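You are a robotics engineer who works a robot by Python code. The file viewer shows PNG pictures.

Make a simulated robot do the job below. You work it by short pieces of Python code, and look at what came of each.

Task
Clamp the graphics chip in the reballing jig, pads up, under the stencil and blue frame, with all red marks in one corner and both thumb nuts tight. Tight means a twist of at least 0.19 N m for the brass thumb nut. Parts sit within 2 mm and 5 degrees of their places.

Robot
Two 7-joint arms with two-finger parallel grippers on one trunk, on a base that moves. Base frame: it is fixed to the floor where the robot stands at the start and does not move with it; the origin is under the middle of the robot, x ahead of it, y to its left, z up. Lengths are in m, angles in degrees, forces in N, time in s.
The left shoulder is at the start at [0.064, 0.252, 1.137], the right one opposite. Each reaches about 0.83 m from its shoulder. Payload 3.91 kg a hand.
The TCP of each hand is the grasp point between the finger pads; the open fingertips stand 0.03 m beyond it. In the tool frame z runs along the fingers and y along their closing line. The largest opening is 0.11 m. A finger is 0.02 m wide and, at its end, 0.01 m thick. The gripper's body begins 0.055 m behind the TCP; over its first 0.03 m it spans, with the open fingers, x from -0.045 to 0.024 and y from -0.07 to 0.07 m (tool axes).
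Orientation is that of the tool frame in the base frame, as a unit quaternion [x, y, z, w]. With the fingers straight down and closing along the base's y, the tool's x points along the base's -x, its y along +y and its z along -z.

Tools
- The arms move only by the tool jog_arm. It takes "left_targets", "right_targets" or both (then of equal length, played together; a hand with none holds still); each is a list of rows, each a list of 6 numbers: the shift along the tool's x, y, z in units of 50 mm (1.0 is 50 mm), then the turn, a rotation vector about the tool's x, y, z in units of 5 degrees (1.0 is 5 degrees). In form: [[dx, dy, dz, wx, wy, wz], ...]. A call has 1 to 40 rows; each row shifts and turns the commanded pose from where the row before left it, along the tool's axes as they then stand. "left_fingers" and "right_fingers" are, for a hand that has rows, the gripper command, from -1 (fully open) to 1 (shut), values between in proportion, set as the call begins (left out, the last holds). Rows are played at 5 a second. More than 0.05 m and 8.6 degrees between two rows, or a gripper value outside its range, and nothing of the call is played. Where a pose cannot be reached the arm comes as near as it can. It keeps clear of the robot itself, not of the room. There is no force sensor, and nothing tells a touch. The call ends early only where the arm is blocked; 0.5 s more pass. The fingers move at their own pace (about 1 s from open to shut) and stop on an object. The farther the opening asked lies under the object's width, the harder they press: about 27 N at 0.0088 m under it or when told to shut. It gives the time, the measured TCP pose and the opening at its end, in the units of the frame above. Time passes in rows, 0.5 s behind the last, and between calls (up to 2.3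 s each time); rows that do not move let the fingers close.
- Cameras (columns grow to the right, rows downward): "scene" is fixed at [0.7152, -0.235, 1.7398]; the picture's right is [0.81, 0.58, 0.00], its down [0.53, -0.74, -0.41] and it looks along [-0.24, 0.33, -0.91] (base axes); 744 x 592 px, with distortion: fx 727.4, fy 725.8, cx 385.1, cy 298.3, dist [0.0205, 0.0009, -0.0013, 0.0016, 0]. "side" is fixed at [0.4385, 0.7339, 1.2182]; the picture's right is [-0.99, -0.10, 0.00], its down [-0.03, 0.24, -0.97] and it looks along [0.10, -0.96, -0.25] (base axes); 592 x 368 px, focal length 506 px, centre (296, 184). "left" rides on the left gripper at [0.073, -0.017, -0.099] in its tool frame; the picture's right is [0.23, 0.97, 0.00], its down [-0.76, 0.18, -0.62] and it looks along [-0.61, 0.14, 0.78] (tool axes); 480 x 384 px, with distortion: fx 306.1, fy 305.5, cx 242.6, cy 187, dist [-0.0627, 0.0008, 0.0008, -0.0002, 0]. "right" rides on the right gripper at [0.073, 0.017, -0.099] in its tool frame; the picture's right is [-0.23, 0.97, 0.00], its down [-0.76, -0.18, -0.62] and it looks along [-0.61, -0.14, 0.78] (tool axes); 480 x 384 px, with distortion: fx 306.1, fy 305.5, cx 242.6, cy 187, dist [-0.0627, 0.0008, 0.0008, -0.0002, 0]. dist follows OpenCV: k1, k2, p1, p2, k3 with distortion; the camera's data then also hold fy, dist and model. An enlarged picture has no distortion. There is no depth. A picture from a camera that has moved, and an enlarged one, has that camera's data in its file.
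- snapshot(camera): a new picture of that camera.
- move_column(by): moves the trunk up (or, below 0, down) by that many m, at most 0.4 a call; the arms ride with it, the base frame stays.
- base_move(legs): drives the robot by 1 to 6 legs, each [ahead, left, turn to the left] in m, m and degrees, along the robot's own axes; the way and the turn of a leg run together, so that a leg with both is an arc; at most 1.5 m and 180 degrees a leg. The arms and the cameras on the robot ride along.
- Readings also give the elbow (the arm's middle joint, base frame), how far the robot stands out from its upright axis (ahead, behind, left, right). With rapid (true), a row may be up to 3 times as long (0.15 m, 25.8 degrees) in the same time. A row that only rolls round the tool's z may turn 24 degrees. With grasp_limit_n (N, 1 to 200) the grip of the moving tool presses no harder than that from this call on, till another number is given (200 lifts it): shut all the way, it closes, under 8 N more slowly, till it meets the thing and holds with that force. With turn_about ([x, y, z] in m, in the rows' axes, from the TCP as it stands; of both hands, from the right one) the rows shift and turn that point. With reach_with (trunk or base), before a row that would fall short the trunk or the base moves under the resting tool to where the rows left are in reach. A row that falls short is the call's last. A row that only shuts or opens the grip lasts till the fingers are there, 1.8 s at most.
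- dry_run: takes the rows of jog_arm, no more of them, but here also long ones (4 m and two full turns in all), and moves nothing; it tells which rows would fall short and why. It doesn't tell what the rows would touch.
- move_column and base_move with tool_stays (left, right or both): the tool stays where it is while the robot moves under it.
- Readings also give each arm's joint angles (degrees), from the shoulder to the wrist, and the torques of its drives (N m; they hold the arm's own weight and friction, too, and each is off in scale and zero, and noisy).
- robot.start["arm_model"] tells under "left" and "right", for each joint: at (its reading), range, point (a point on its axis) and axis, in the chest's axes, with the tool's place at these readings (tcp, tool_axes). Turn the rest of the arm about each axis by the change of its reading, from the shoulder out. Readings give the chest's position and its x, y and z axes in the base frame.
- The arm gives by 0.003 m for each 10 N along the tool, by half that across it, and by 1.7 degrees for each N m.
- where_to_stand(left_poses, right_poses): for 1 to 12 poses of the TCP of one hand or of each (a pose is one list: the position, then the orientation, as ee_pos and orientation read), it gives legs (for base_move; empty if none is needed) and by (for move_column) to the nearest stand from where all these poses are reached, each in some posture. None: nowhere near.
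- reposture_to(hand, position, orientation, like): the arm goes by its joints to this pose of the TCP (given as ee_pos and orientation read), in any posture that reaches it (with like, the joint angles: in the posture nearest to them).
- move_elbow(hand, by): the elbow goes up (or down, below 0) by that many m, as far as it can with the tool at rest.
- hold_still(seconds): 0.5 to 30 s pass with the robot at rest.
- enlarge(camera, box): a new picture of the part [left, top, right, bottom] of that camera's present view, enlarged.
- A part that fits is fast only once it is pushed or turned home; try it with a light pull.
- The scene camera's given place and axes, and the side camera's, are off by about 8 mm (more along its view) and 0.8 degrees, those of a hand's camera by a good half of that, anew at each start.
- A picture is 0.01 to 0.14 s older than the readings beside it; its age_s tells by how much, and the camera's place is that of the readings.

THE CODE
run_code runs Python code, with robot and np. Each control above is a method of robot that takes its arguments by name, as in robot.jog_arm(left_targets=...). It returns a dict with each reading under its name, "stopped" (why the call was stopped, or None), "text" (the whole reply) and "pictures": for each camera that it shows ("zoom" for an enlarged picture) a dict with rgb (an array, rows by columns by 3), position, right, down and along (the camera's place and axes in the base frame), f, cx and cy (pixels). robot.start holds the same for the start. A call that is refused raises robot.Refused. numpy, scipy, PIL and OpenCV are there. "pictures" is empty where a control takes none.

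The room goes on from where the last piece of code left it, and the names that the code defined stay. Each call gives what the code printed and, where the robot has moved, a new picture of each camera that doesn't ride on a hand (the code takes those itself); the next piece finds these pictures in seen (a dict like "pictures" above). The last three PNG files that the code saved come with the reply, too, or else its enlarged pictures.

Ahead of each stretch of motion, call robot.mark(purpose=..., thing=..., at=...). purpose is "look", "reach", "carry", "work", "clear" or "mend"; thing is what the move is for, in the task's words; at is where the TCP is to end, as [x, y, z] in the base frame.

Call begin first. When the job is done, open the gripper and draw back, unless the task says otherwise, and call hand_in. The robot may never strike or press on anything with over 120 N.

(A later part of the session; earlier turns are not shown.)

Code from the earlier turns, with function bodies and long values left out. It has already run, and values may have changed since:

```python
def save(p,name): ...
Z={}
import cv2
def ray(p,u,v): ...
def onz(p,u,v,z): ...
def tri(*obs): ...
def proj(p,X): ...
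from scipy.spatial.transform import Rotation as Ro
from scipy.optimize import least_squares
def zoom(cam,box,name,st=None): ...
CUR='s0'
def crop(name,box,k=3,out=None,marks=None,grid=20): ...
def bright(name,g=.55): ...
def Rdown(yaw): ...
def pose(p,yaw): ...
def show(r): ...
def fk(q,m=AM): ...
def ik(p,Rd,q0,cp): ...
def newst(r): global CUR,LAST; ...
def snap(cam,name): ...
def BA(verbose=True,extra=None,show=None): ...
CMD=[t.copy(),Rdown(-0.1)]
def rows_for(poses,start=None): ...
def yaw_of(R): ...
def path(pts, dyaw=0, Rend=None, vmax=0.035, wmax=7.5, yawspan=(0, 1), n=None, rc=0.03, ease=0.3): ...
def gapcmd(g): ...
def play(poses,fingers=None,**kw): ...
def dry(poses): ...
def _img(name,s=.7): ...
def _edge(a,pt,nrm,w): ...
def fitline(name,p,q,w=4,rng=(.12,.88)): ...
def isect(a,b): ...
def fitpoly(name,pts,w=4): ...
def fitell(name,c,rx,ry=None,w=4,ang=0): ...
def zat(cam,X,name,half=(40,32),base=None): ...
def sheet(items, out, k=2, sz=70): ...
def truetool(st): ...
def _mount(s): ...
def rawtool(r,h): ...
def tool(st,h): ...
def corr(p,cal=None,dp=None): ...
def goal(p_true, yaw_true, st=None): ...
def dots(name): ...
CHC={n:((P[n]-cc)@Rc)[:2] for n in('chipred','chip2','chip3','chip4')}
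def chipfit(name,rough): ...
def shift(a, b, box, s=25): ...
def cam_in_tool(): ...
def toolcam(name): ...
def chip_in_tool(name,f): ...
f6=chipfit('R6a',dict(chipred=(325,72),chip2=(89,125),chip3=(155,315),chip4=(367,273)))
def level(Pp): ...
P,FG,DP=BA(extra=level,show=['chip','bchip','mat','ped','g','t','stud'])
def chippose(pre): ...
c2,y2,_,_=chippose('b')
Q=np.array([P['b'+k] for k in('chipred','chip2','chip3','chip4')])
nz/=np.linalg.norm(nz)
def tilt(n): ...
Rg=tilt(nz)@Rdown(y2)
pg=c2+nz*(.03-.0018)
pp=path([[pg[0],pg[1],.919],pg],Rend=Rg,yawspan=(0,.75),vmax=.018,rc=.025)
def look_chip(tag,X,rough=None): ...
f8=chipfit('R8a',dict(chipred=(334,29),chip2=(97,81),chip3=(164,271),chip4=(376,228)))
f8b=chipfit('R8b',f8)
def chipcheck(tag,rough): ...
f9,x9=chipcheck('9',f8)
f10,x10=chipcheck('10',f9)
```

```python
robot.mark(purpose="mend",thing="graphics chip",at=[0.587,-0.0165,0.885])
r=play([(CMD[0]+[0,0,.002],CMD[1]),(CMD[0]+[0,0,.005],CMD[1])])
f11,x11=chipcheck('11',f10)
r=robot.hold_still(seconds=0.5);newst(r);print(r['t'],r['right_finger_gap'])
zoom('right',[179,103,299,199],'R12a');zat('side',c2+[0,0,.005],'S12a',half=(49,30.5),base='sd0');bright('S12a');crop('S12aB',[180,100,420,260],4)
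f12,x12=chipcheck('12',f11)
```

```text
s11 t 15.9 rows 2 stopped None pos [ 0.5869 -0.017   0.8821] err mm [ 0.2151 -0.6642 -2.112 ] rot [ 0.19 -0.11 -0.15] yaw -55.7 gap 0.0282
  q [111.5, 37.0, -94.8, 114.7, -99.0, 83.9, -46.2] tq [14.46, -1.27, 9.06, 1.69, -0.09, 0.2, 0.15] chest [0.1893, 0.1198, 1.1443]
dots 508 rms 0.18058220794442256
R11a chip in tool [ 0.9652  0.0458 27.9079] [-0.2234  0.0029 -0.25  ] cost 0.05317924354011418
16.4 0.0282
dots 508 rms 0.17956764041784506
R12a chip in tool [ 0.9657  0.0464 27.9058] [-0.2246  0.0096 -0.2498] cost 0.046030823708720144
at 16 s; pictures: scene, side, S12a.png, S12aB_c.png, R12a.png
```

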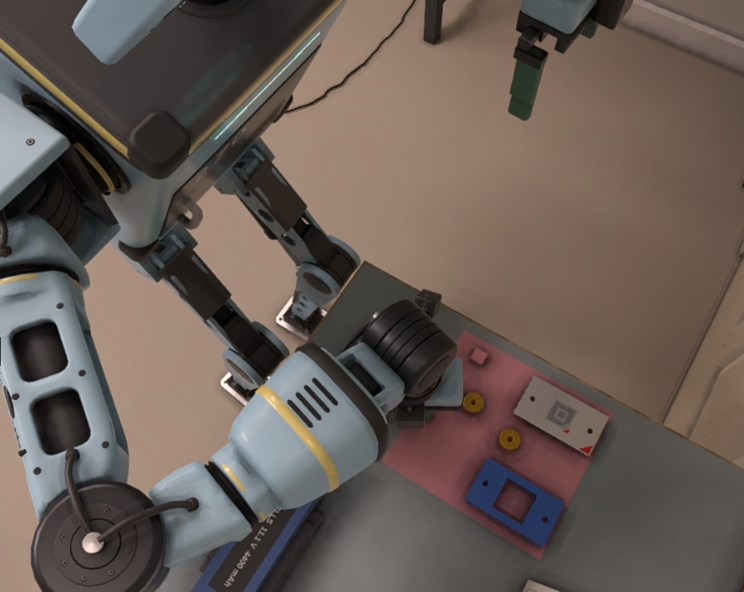

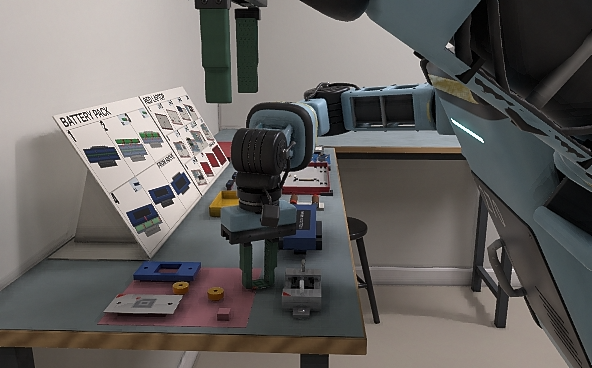

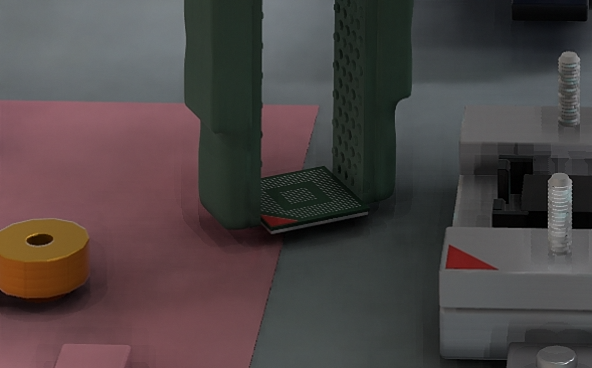

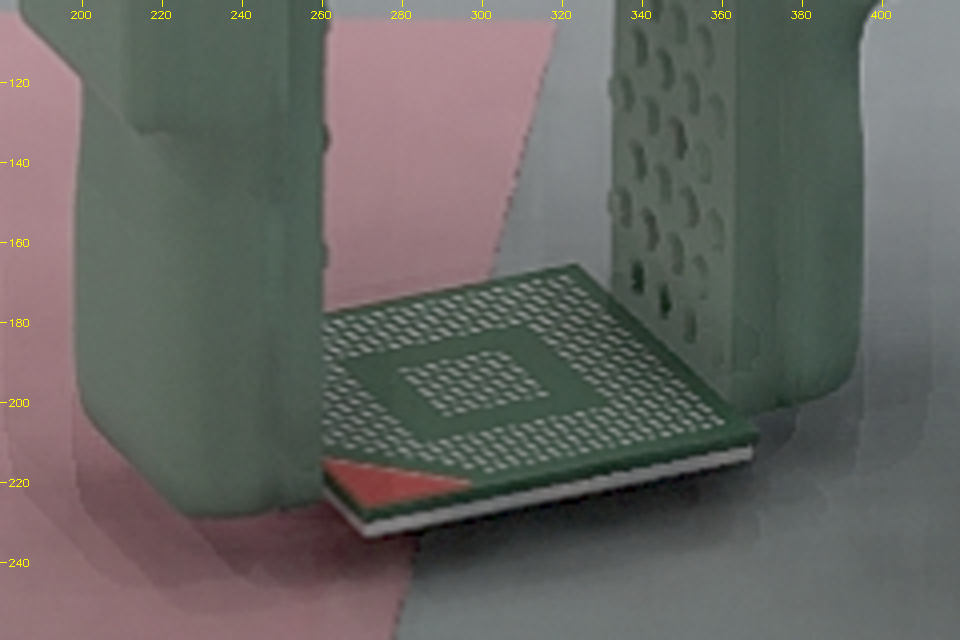

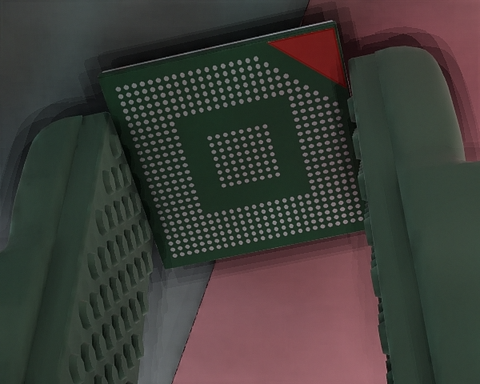

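```python
JC=np.array([0.5118,0.0090,0.8707]);JY=3.5
robot.mark(purpose="carry",thing="graphics chip",at=[0.5119,0.008,0.903])
pp=path([[.586,-.014,.914],[.553,.009,.914],[.5118,.0075,.914],[.5118,.0075,.907]],Rend=Rdown(-86.6),yawspan=(.1,.65),vmax=.013,wmax=6,rc=.02)
r=play(pp)
snap('right','R13');zoom('right',[145,5,305,133],'R13d');zat('side',JC+[0,0,.008],'S13a',half=(49,30.5),base='sd0');bright('S13a',.5);crop('S13aB',[160,110,420,310],4)
bright('R13d',.6);crop('R13dB',[0,0,480,384],2)
f13,x13=chipcheck('13',f12)
```

```text
s13 t 19.4 rows 13 stopped None pos [0.512  0.0061 0.9073] err mm [ 0.2 -1.4  0.3] rot [ 0.17 -0.16 -0.24] yaw -86.8 gap 0.0282
  q [111.8, 35.3, -92.5, 127.3, -96.6, 88.0, -1.2] tq [12.43, -2.08, 8.22, 1.26, -0.24, 0.12, 0.18] chest [0.1899, 0.1198, 1.1462]
dots 508 rms 0.18794044035885799
R13a chip in tool [ 0.9774  0.046  27.9029] [-0.225  -0.0022 -0.2411] cost 0.02695354182595936
at 19 s; pictures: scene, side, S13aB_c.png, R13dB_c.png, R13a.png
```

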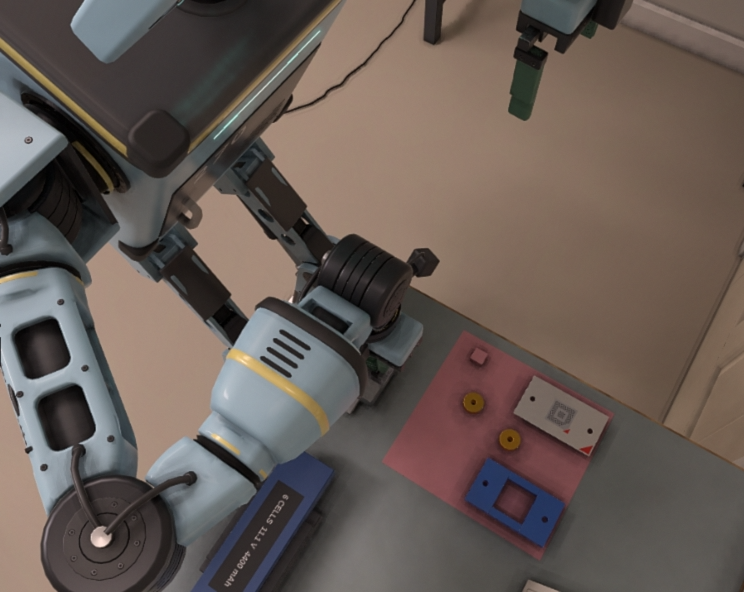

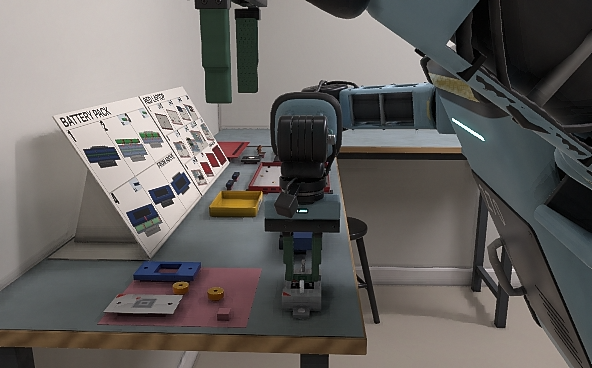

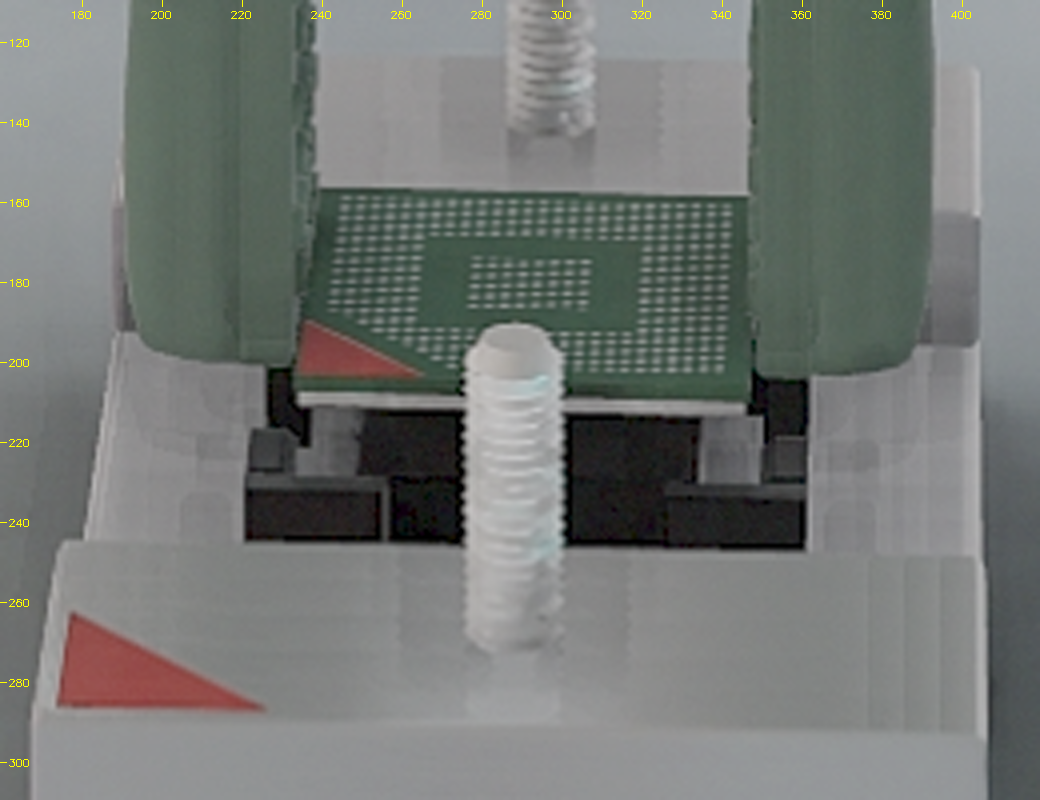

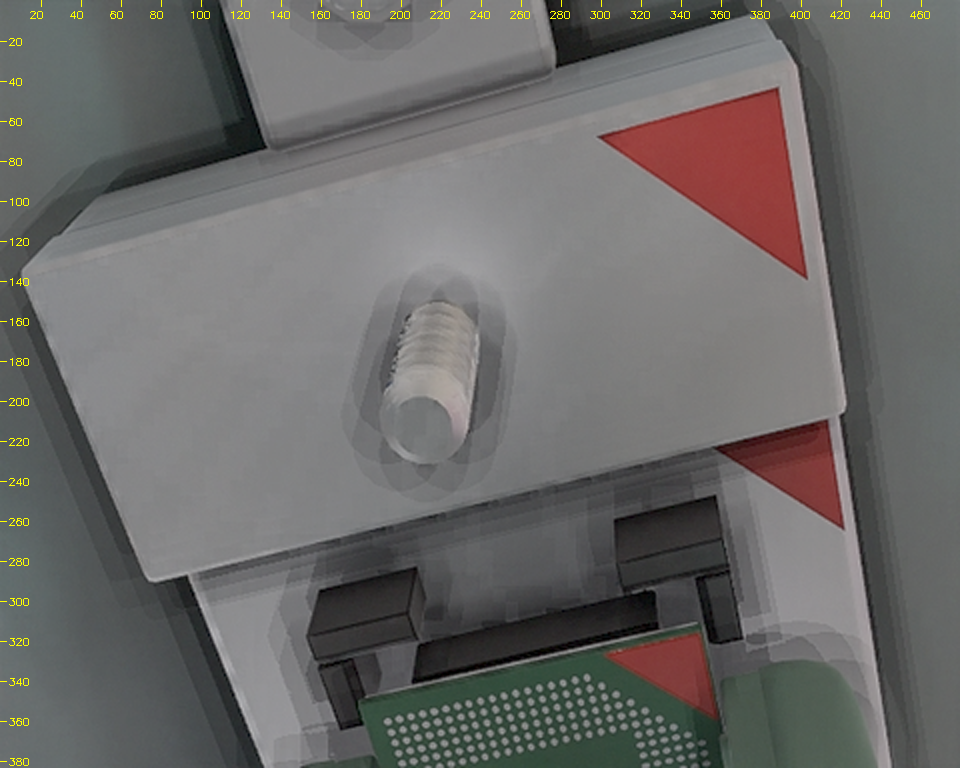

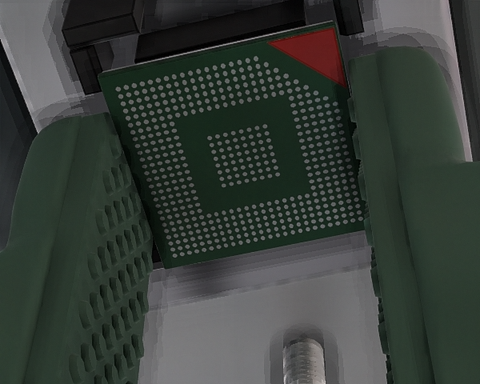

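```python
def locate(st,obs,tobs=(),verbose=True):
    # obs: (pic,world point or name,u,v,s) in the hand camera; tobs: (pic,tool point,u,v,s) in a fixed camera
    t0,R0,g=tool(st,'right')
    def res(d):
        r=[];C={}
        for pic,n,u,v,s in obs:
            if pic not in C: C[pic]=corr(Z[pic],None,d)
            r+=list((proj(C[pic],P[n] if isinstance(n,str) else n)-[u,v])/s)
        R=Ro.from_rotvec(d[3:]).as_matrix()@R0
        for pic,X,u,v,s in tobs: r+=list((proj(corr(Z[pic]),t0+d[:3]+R@X)-[u,v])/s)
        return np.r_[r,d[:3]/.001,d[3:]/np.radians(.15)]
    s=least_squares(res,np.zeros(6),x_scale=.001);DP[(st,'right')]=s.x
    if verbose: print('locate',st,s.x[:3]*1e3,np.degrees(s.x[3:]),'res',s.fun[:-6].round(1),'sd',np.sqrt(np.diag(np.linalg.inv(s.jac.T@s.jac)))[:3]*1e3)
    return truetool(st)
def triobs(pic,s=.5):
    c=corr(Z[pic]);q=[proj(c,P[n]) for n in('tA','tB','tC')]
    a=np.asarray(Z[pic]['rgb']).astype(float);m=((a[...,0]>1.9*a[...,1])&(a[...,0]>1.9*a[...,2])&(a[...,0]>45)).astype(np.uint8)
    n,lab,stt,cen=cv2.connectedComponentsWithStats(m);i=1+np.argmin(np.linalg.norm(cen[1:]-np.mean(q,0),axis=1)+1e3*(stt[1:,4]<150))
    q=np.array(q)+cen[i]-np.mean(q,0);q=fitpoly(pic,q,4);q=fitpoly(pic,q,2.5)
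    return [(pic,n,*u,s) for n,u in zip(('tA','tB','tC'),q)]
def chippts(x): return {n:x[:3]+Ro.from_rotvec(x[3:]).apply(np.diag([-1.,1,-1])@np.r_[c,0]) for n,c in CHC.items()}
e=fitell('R13d',(211,213),16,15,w=2.5);print(e)
ob=triobs('R13d')+[('R13d','studL',*e[0],.7),('R13d','g++',361.5,268,1),('R13d','g-+',153.5,317,1)]
cpn=chippts(x13)
tob=[('S13a',cpn['chipred'],232.7,203.3,.7),('S13a',cpn['chip2'],346.7,205.8,.7),('S13a',cpn['chip3'],347,158.5,1)]
RJ=Ro.from_euler('z',JY,degrees=True).as_matrix()
def report(st,x):
    t,R,g=truetool(st);c=t+R@x[:3];Rc=R@Ro.from_rotvec(x[3:]).as_matrix()
    print('chip top centre vs seat (jig axes, mm)',RJ.T@(c-JC)*1e3,'yaw',yaw_of(Rc),'zaxis',Rc[:,2]);return c
locate('s13',ob);report('s13',x13)
locate('s13',ob,tob);c=report('s13',x13)
```

```text
(array([211.4226, 214.4365]), 14.544637680053711, 17.358097076416016, 159.51905822753906)
locate s13 [-0.0448 -0.2658 -0.0783] [-0.1003 -0.029  -0.0258] res [-0.   0.2  0.1  0.3  0.3 -0.1 -0.5 -1.  -0.1 -0.1  0.2  0.7] sd [0.1023 0.1017 0.3055]
chip top centre vs seat (jig axes, mm) [ 0.2771 -1.1978  8.1973] yaw -86.64700964783776 zaxis [ 0.0067  0.0014 -1.    ]
locate s13 [ 0.0327 -0.3532 -0.3596] [-0.0949 -0.0572  0.0716] res [ 0.2  0.2 -0.1  0.1  0.3  0.4 -1.1 -0.9 -0.4  0.3 -0.5  0.8  1.2 -0.4  0.2 -0.2  1.8 -0.1] sd [0.0903 0.0727 0.1282]
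chip top centre vs seat (jig axes, mm) [ 0.3612 -1.2878  7.9162] yaw -86.54966562670906 zaxis [ 0.0072  0.0015 -1.    ]
at 19 s; pictures: none, as the robot has not moved
```

```python
Rg=Ro.from_rotvec([-.001,.005,0]).as_matrix()@CMD[1]
r=play(path([CMD[0]+RJ@np.array([-.0001,.0013,-.0026])],Rend=Rg,n=3))
def jiglook(tag,x=None,prev='R13d',prevob=None):
    zoom('right',[145,5,305,133],'R%sd'%tag);zat('side',JC+[0,0,.008],'S%sa'%tag,half=(49,30.5),base='sd0');pic='R%sd'%tag
    ob=triobs(pic);locate(CUR,ob,verbose=False);c=corr(Z[pic])
    # guides by template from the earlier picture
    for n,(u,v) in (('g++',(361.5,268)),('g-+',(153.5,317))):
        box=[int(u)-22,int(v)-22,int(u)+22,int(v)+12];sh,q=shift('R13d',pic,box,s=22)
        if q>.8: ob.append((pic,n,u+sh[0],v+sh[1],1))
    locate(CUR,ob,verbose=False);u=proj(corr(Z[pic]),P['studL']);e=fitell(pic,u,17.5,15,w=2.5,ang=70);ob.append((pic,'studL',*e[0],.8))
    bright('S%sa'%tag,.5);crop('S%saB'%tag,[160,110,420,310],4);bright(pic,.6);crop(pic+'B',[0,0,480,384],2)
    return ob
ob=jiglook('14')
sh,q=shift('S13a','S14a',[240,162,275,186],s=18);sh2,q2=shift('S13a','S14a',[305,162,344,186],s=18);print(sh,q,sh2,q2)
locate(CUR,ob);c=report(CUR,x13)
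```

```text
s14 t 20.1 rows 3 stopped None pos [0.5124 0.0081 0.9044] err mm [ 0.7792 -0.6915  0.    ] rot [-0.04  0.12 -0.24] yaw -86.8 gap 0.0282
  q [111.5, 34.9, -92.7, 126.8, -96.5, 88.1, -1.2] tq [12.44, -1.88, 8.22, 1.34, -0.07, 0.2, 0.13] chest [0.1899, 0.12, 1.1462]
[ 1.0021 13.0734] 0.7935658 [1.2545 8.9355] 0.79056627
locate s14 [-0.033  -0.6779  0.2228] [-0.1264 -0.0092 -0.0573] res [-0.1  0.1  0.1  0.2  0.2 -0.  -0.3  0.8  0.2  0.6 -0.2 -1.3] sd [0.0996 0.1018 0.3019]
chip top centre vs seat (jig axes, mm) [-0.0543 -0.0783  5.6076] yaw -86.64210265774442 zaxis [-0.0024 -0.0033 -1.    ]
at 20 s; pictures: scene, side, S14a.png, S14aB_c.png, R14dB_c.png
```

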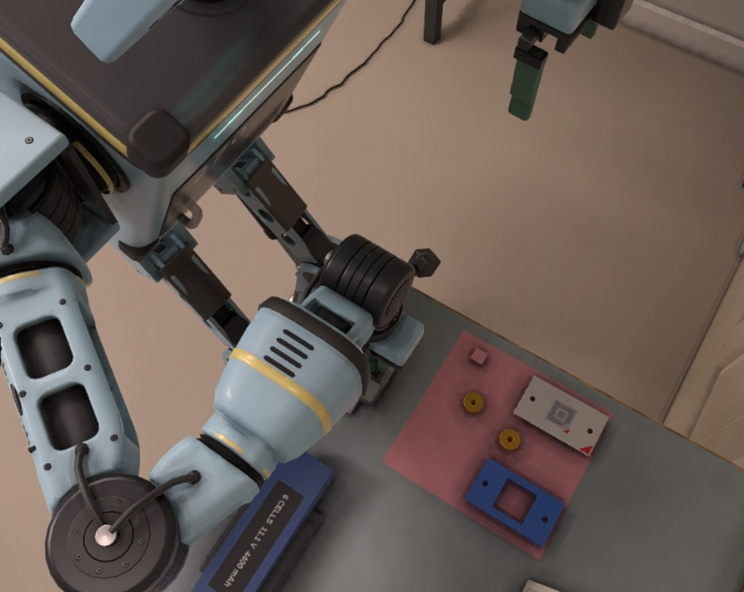

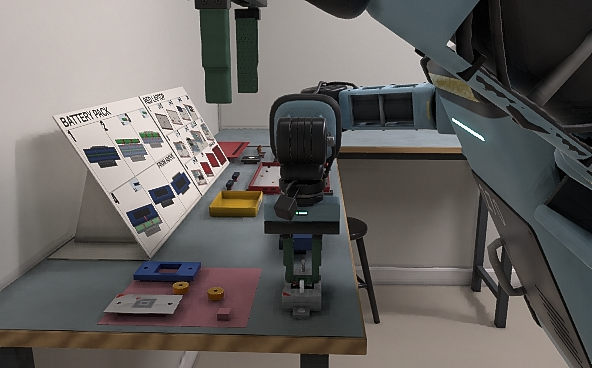

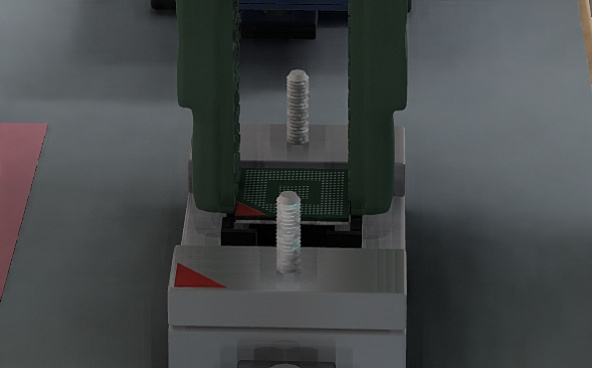

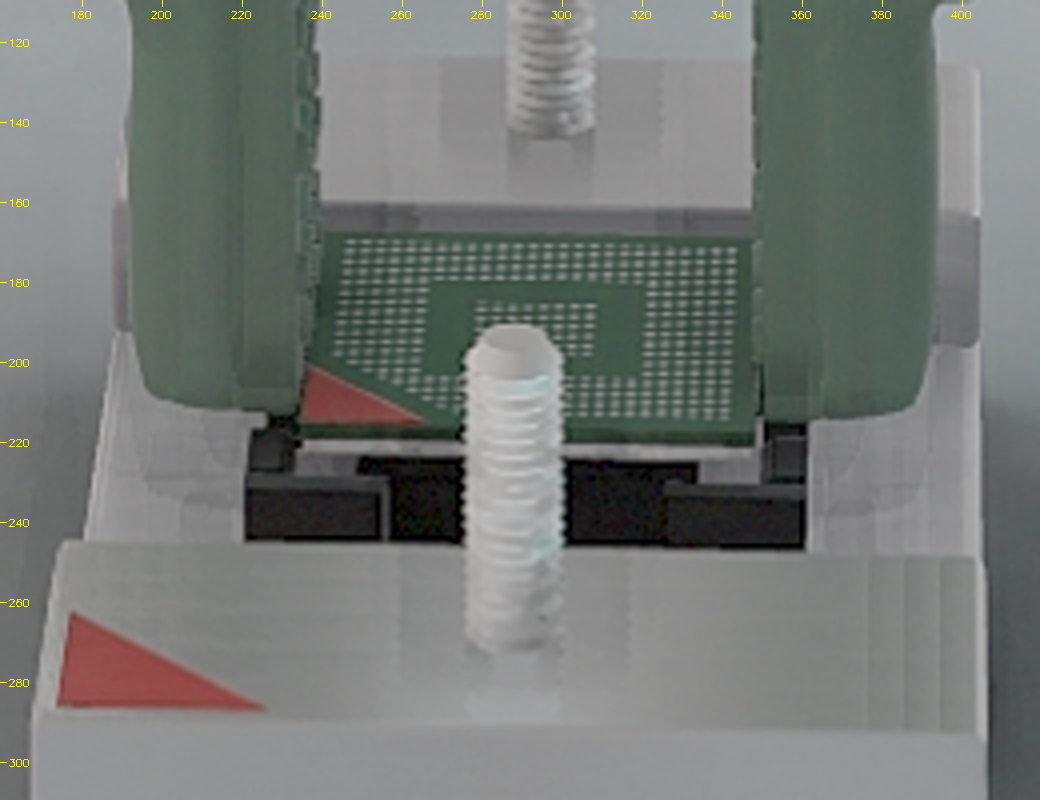

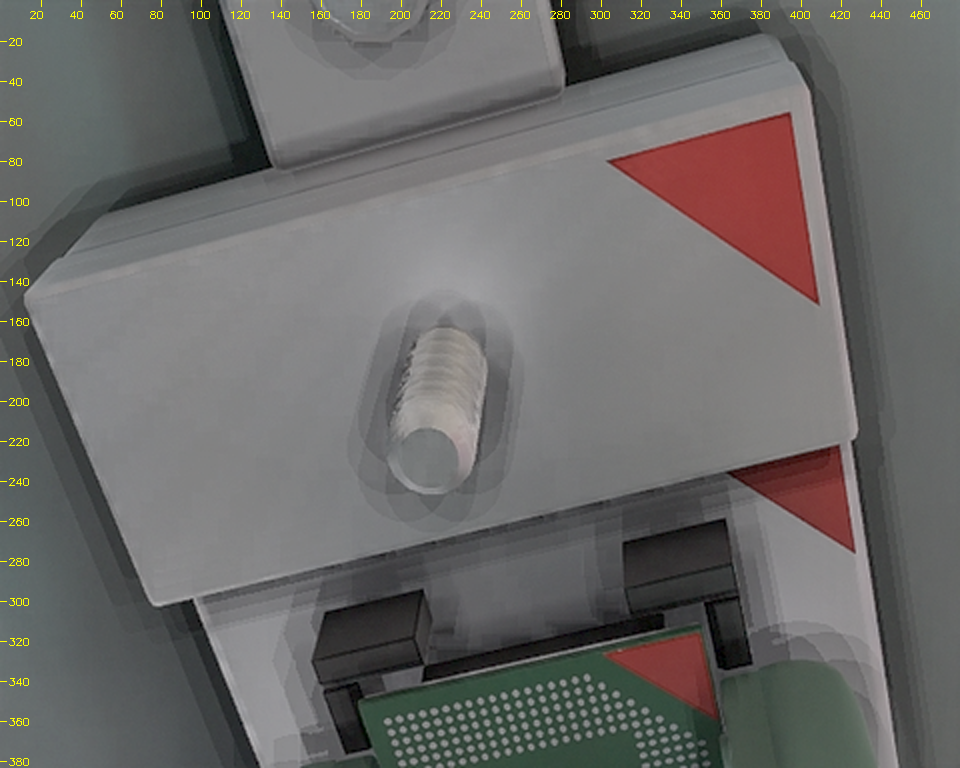

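```python
r=play([(CMD[0]+[0,0,-.0013],CMD[1])])
ob=jiglook('15');locate(CUR,ob);c=report(CUR,x13)
```

```text
s15 t 20.7 rows 1 stopped None pos [0.5114 0.0088 0.9048] err mm [-0.2208  0.0085  1.7   ] rot [ 0.05 -0.12 -0.24] yaw -86.8 gap 0.0282
  q [111.4, 34.7, -92.8, 126.8, -96.8, 88.0, -1.1] tq [11.56, -2.34, 7.71, 1.23, -0.24, 0.05, 0.21] chest [0.1897, 0.12, 1.1462]
locate s15 [ 0.4603 -0.3337 -0.4248] [-0.144  -0.0193 -0.04  ] res [-0.3  0.1  0.4  0.4  0.1 -0.2 -0.2  0.9  0.3  0.6 -0.4 -1.4] sd [0.0976 0.103  0.3014]
chip top centre vs seat (jig axes, mm) [0.1833 1.0465 5.0611] yaw -86.61499991374659 zaxis [ 0.0012 -0.0029 -1.    ]
at 21 s; pictures: scene, side, S15a.png, S15aB_c.png, R15dB_c.png
```

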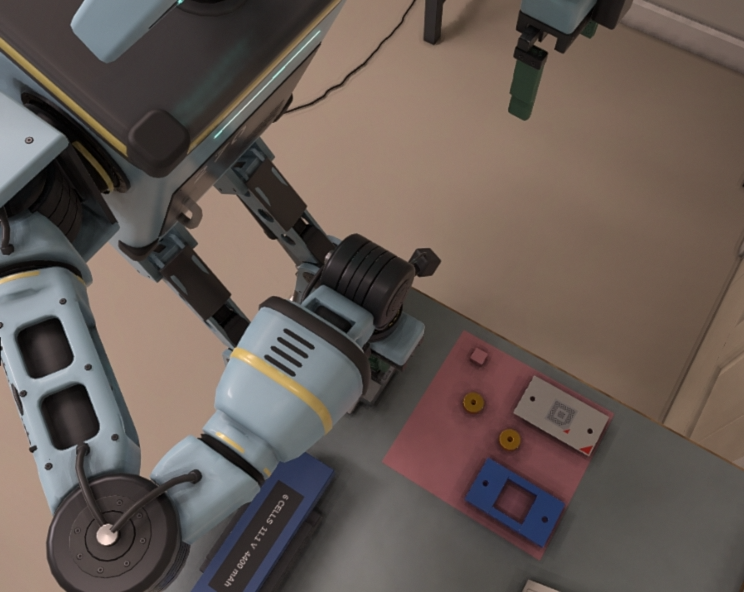

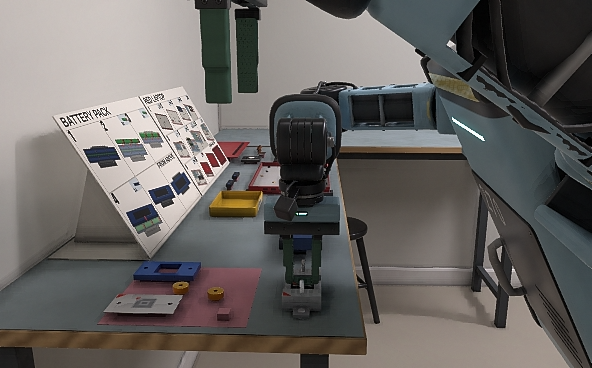

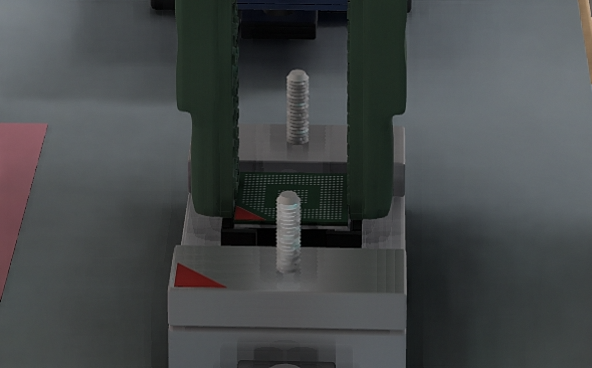

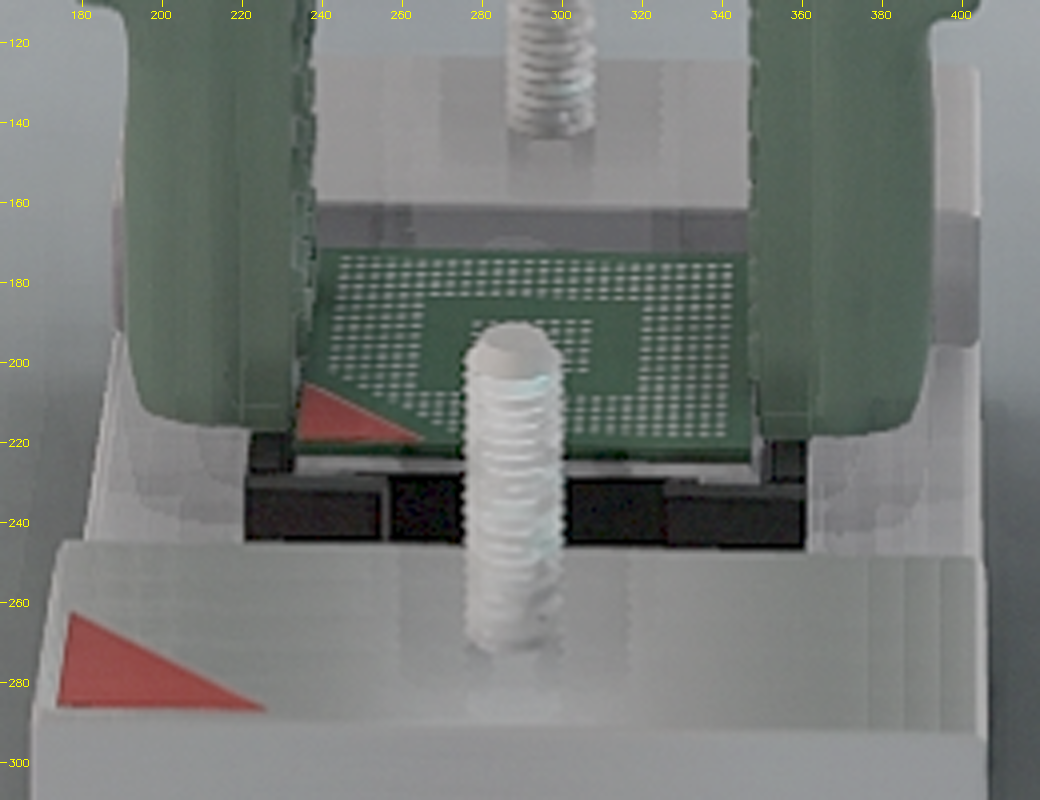

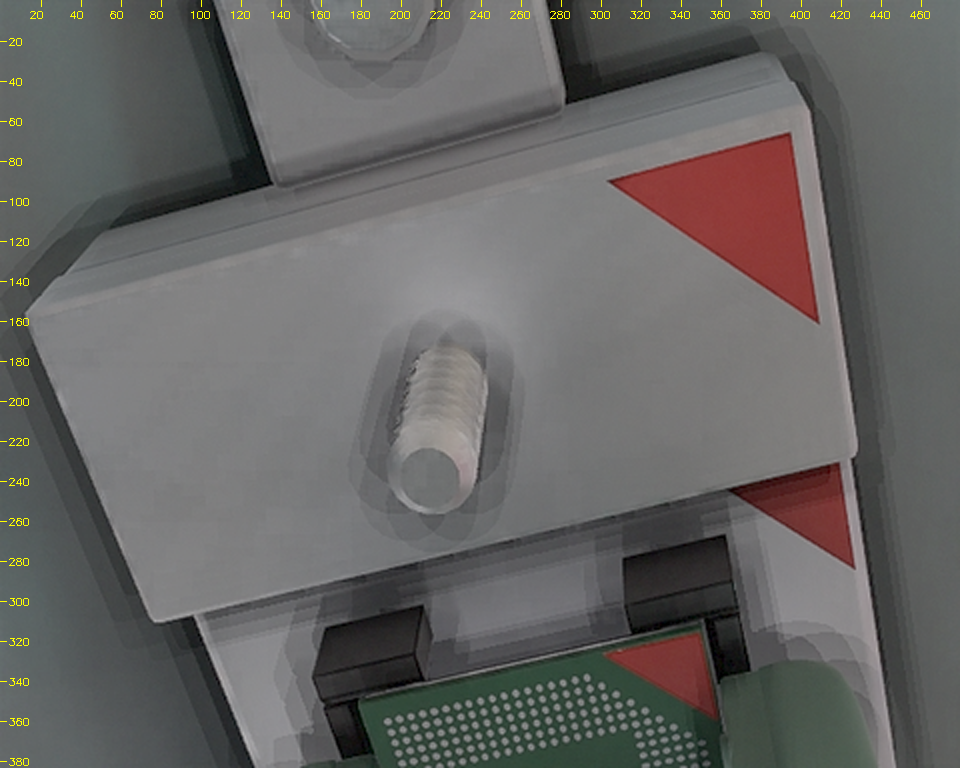

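```python
r=play([(CMD[0]+RJ@np.array([-.0001,-.0009,.0003]),CMD[1])])
ob=jiglook('16');locate(CUR,ob);c=report(CUR,x13)
f16,x16=chipcheck('16',f13)
```

```text
s16 t 21.1 rows 1 stopped None pos [0.5112 0.0087 0.9047] err mm [-0.376  0.813  1.3  ] rot [ 0.05 -0.12 -0.24] yaw -86.8 gap 0.0282
  q [111.4, 34.8, -92.8, 126.9, -96.9, 88.0, -1.1] tq [11.46, -1.11, 7.25, 1.83, 0.13, 0.23, 0.22] chest [0.1898, 0.12, 1.1462]
locate s16 [ 0.6398 -0.2431 -0.4183] [-0.1489 -0.03   -0.0529] res [-0.2  0.2  0.4  0.4  0.1 -0.3 -0.2  1.   0.3  0.6 -0.5 -1.5] sd [0.0976 0.103  0.3015]
chip top centre vs seat (jig axes, mm) [0.1708 1.0544 5.0541] yaw -86.6267540423889 zaxis [ 0.0021 -0.0027 -1.    ]
dots 508 rms 0.18603384176047585
R16a chip in tool [ 0.9769  0.0473 27.9051] [-0.2255 -0.0046 -0.2376] cost 0.04475880639346203
at 21 s; pictures: scene, side, S16aB_c.png, R16dB_c.png, R16a.png
```

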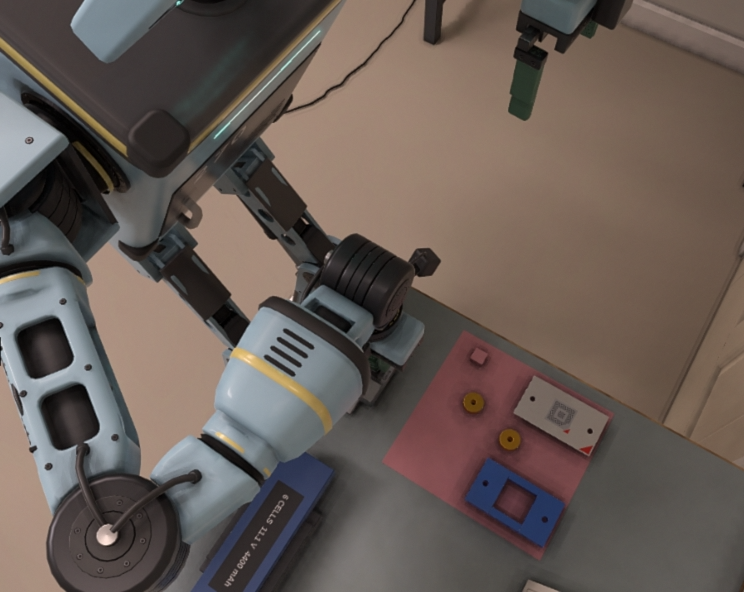

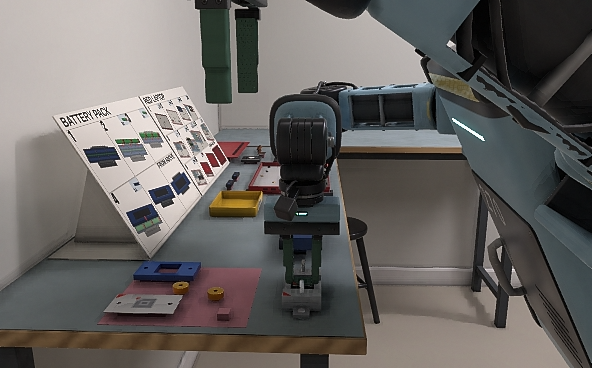

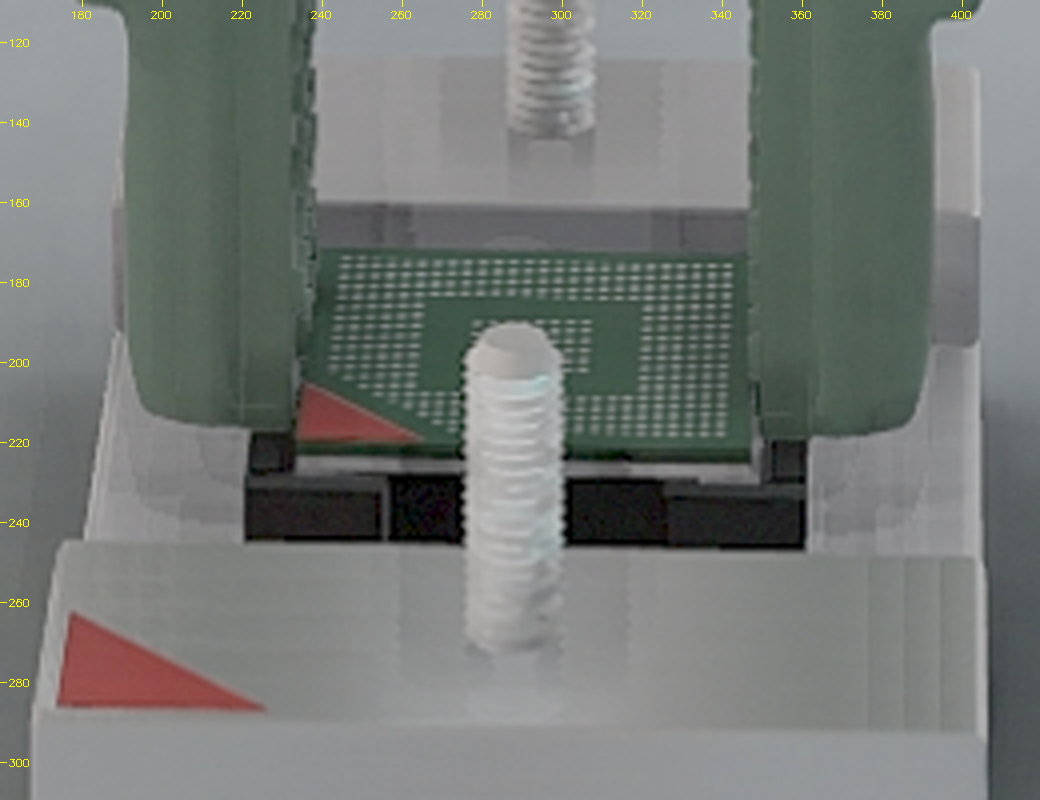

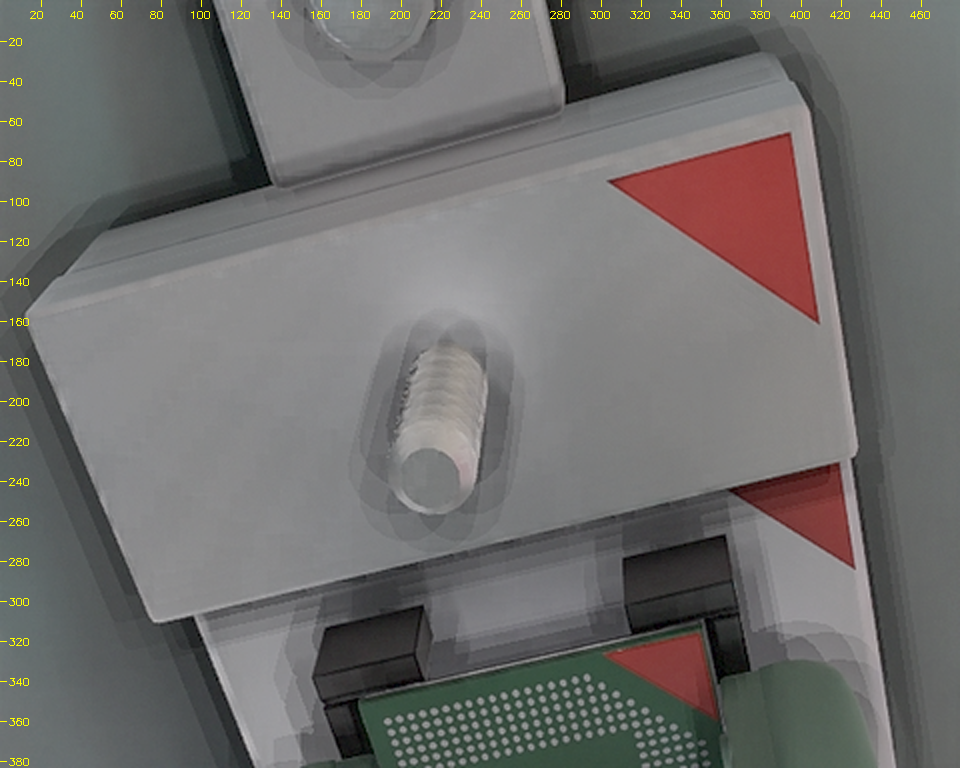

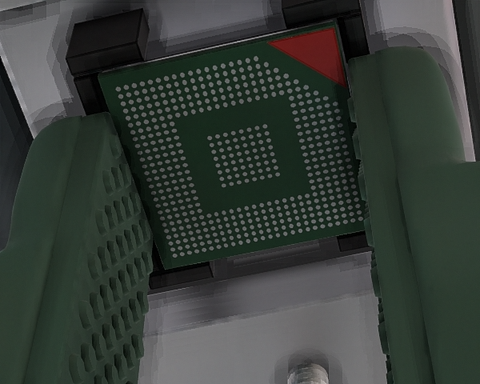

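```python
r=play([(CMD[0]+[0,0,.0012],CMD[1])])
ob=jiglook('17');locate(CUR,ob);c=report(CUR,x13)
```

```text
s17 t 21.8 rows 1 stopped None pos [0.5124 0.008  0.9038] err mm [ 0.824  0.113 -0.8  ] rot [-0.04  0.12 -0.32] yaw -86.9 gap 0.0282
  q [111.5, 34.8, -92.7, 126.8, -96.5, 88.1, -1.2] tq [13.0, -2.08, 8.37, 1.85, -0.08, 0.22, 0.22] chest [0.1899, 0.1199, 1.1462]
locate s17 [-0.2258 -0.1688  0.3443] [-0.1236 -0.0273 -0.0412] res [-0.1  0.2  0.1  0.3  0.3 -0.2 -0.2  0.9  0.2  0.6 -0.5 -1.3] sd [0.0995 0.1021 0.3019]
chip top centre vs seat (jig axes, mm) [0.2574 0.0328 5.6723] yaw -86.67006884023006 zaxis [-0.0025 -0.0043 -1.    ]
at 22 s; pictures: scene, side, S17a.png, S17aB_c.png, R17dB_c.png
```

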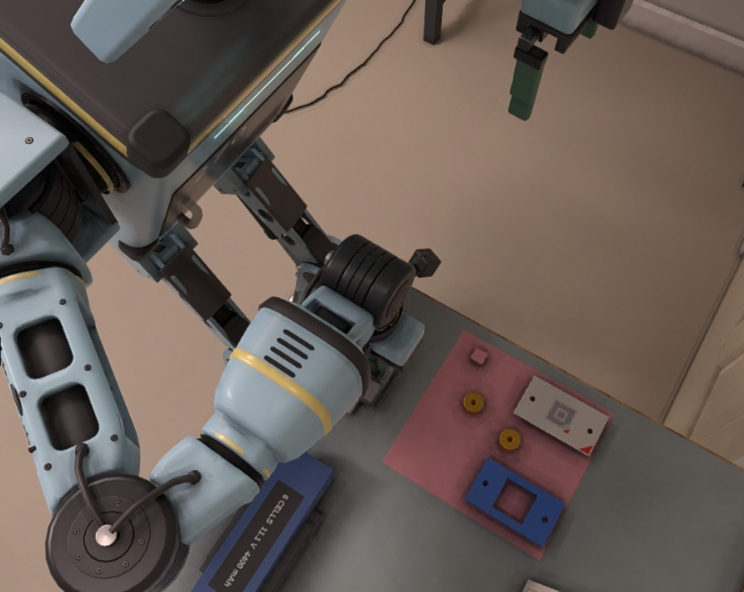

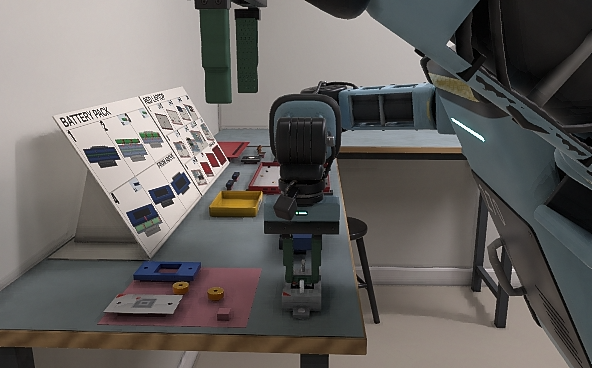

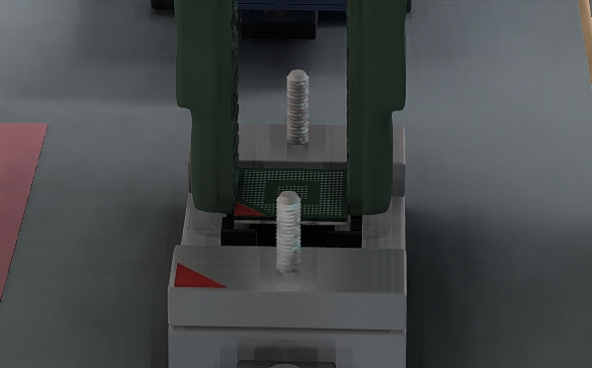

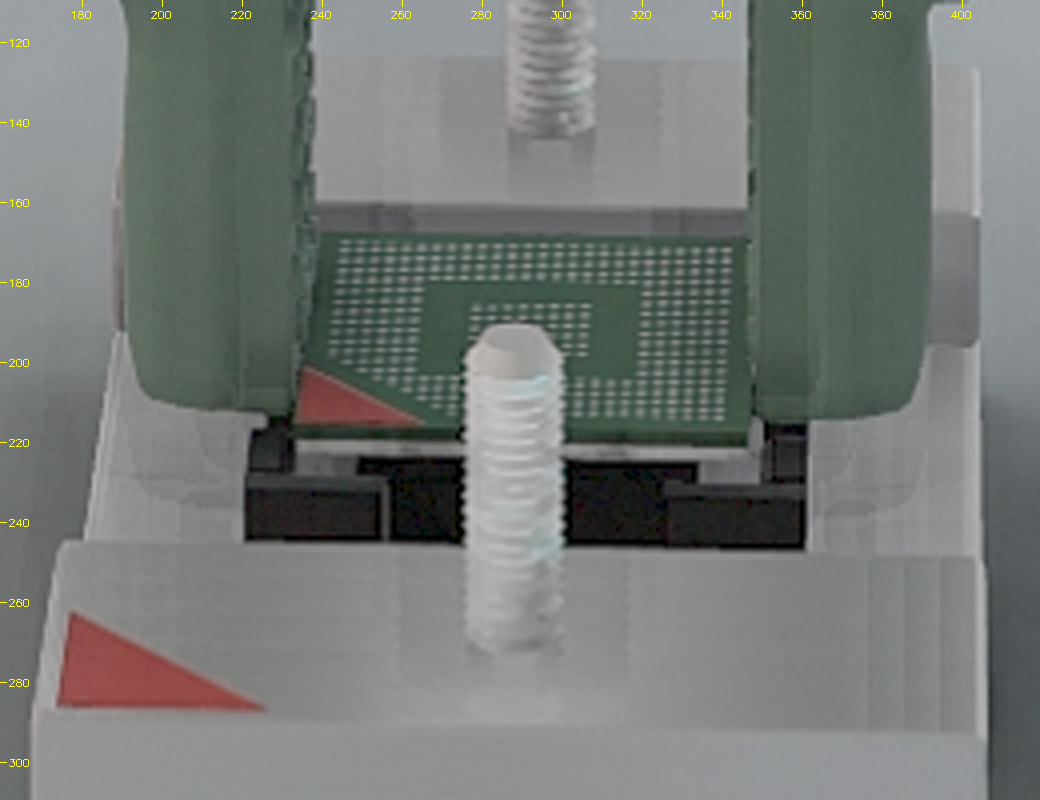

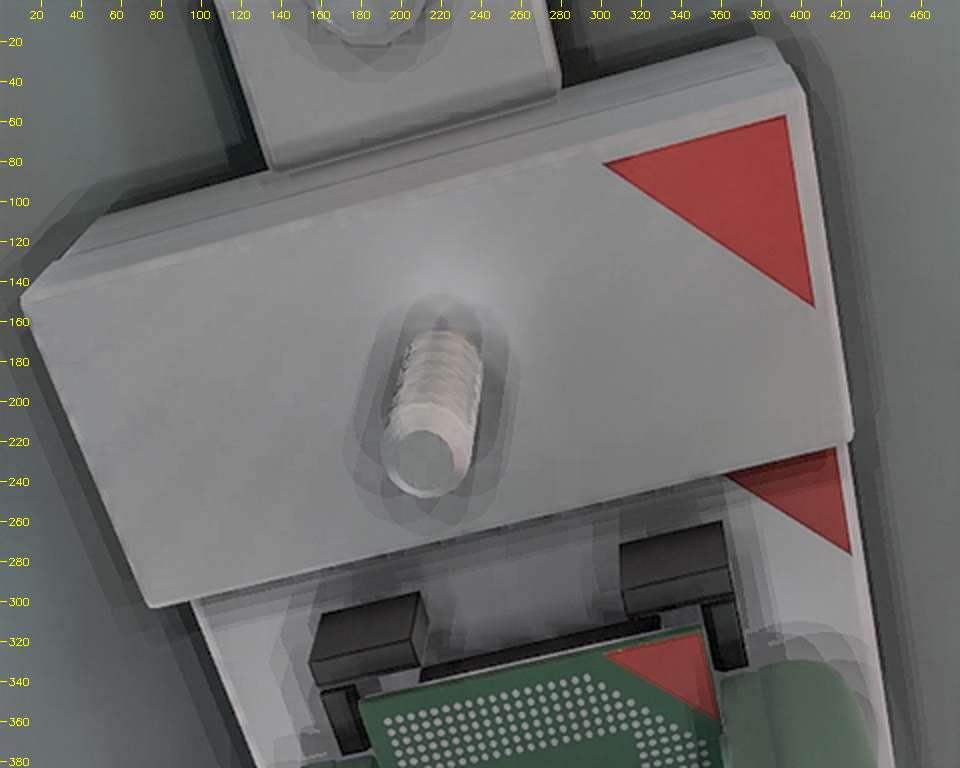

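```python
robot.mark(purpose="clear",thing="graphics chip",at=[0.512,0.008,0.904])
r=play([(CMD[0],CMD[1])],gapcmd(.038))
ob=jiglook('18');locate(CUR,ob)
zoom('right',[179,93,299,189],'R18a')
```

```text
s18 t 22.3 rows 1 stopped None pos [0.5123 0.0081 0.904 ] err mm [ 0.724  0.213 -0.6  ] rot [-0.04  0.12 -0.32] yaw -86.9 gap 0.0382
  q [111.5, 34.8, -92.6, 126.8, -96.5, 88.2, -1.2] tq [12.65, -1.61, 8.33, 1.62, -0.16, 0.11, 0.16] chest [0.1899, 0.1199, 1.1462]
locate s18 [-0.1502 -0.1977  0.4682] [-0.1148 -0.007  -0.0398] res [-0.1  0.   0.   0.2  0.2 -0.1 -0.2  1.   0.2  0.5 -0.2 -1.2] sd [0.1    0.1028 0.303 ]
at 22 s; pictures: scene, side, S18aB_c.png, R18dB_c.png, R18a.png
```

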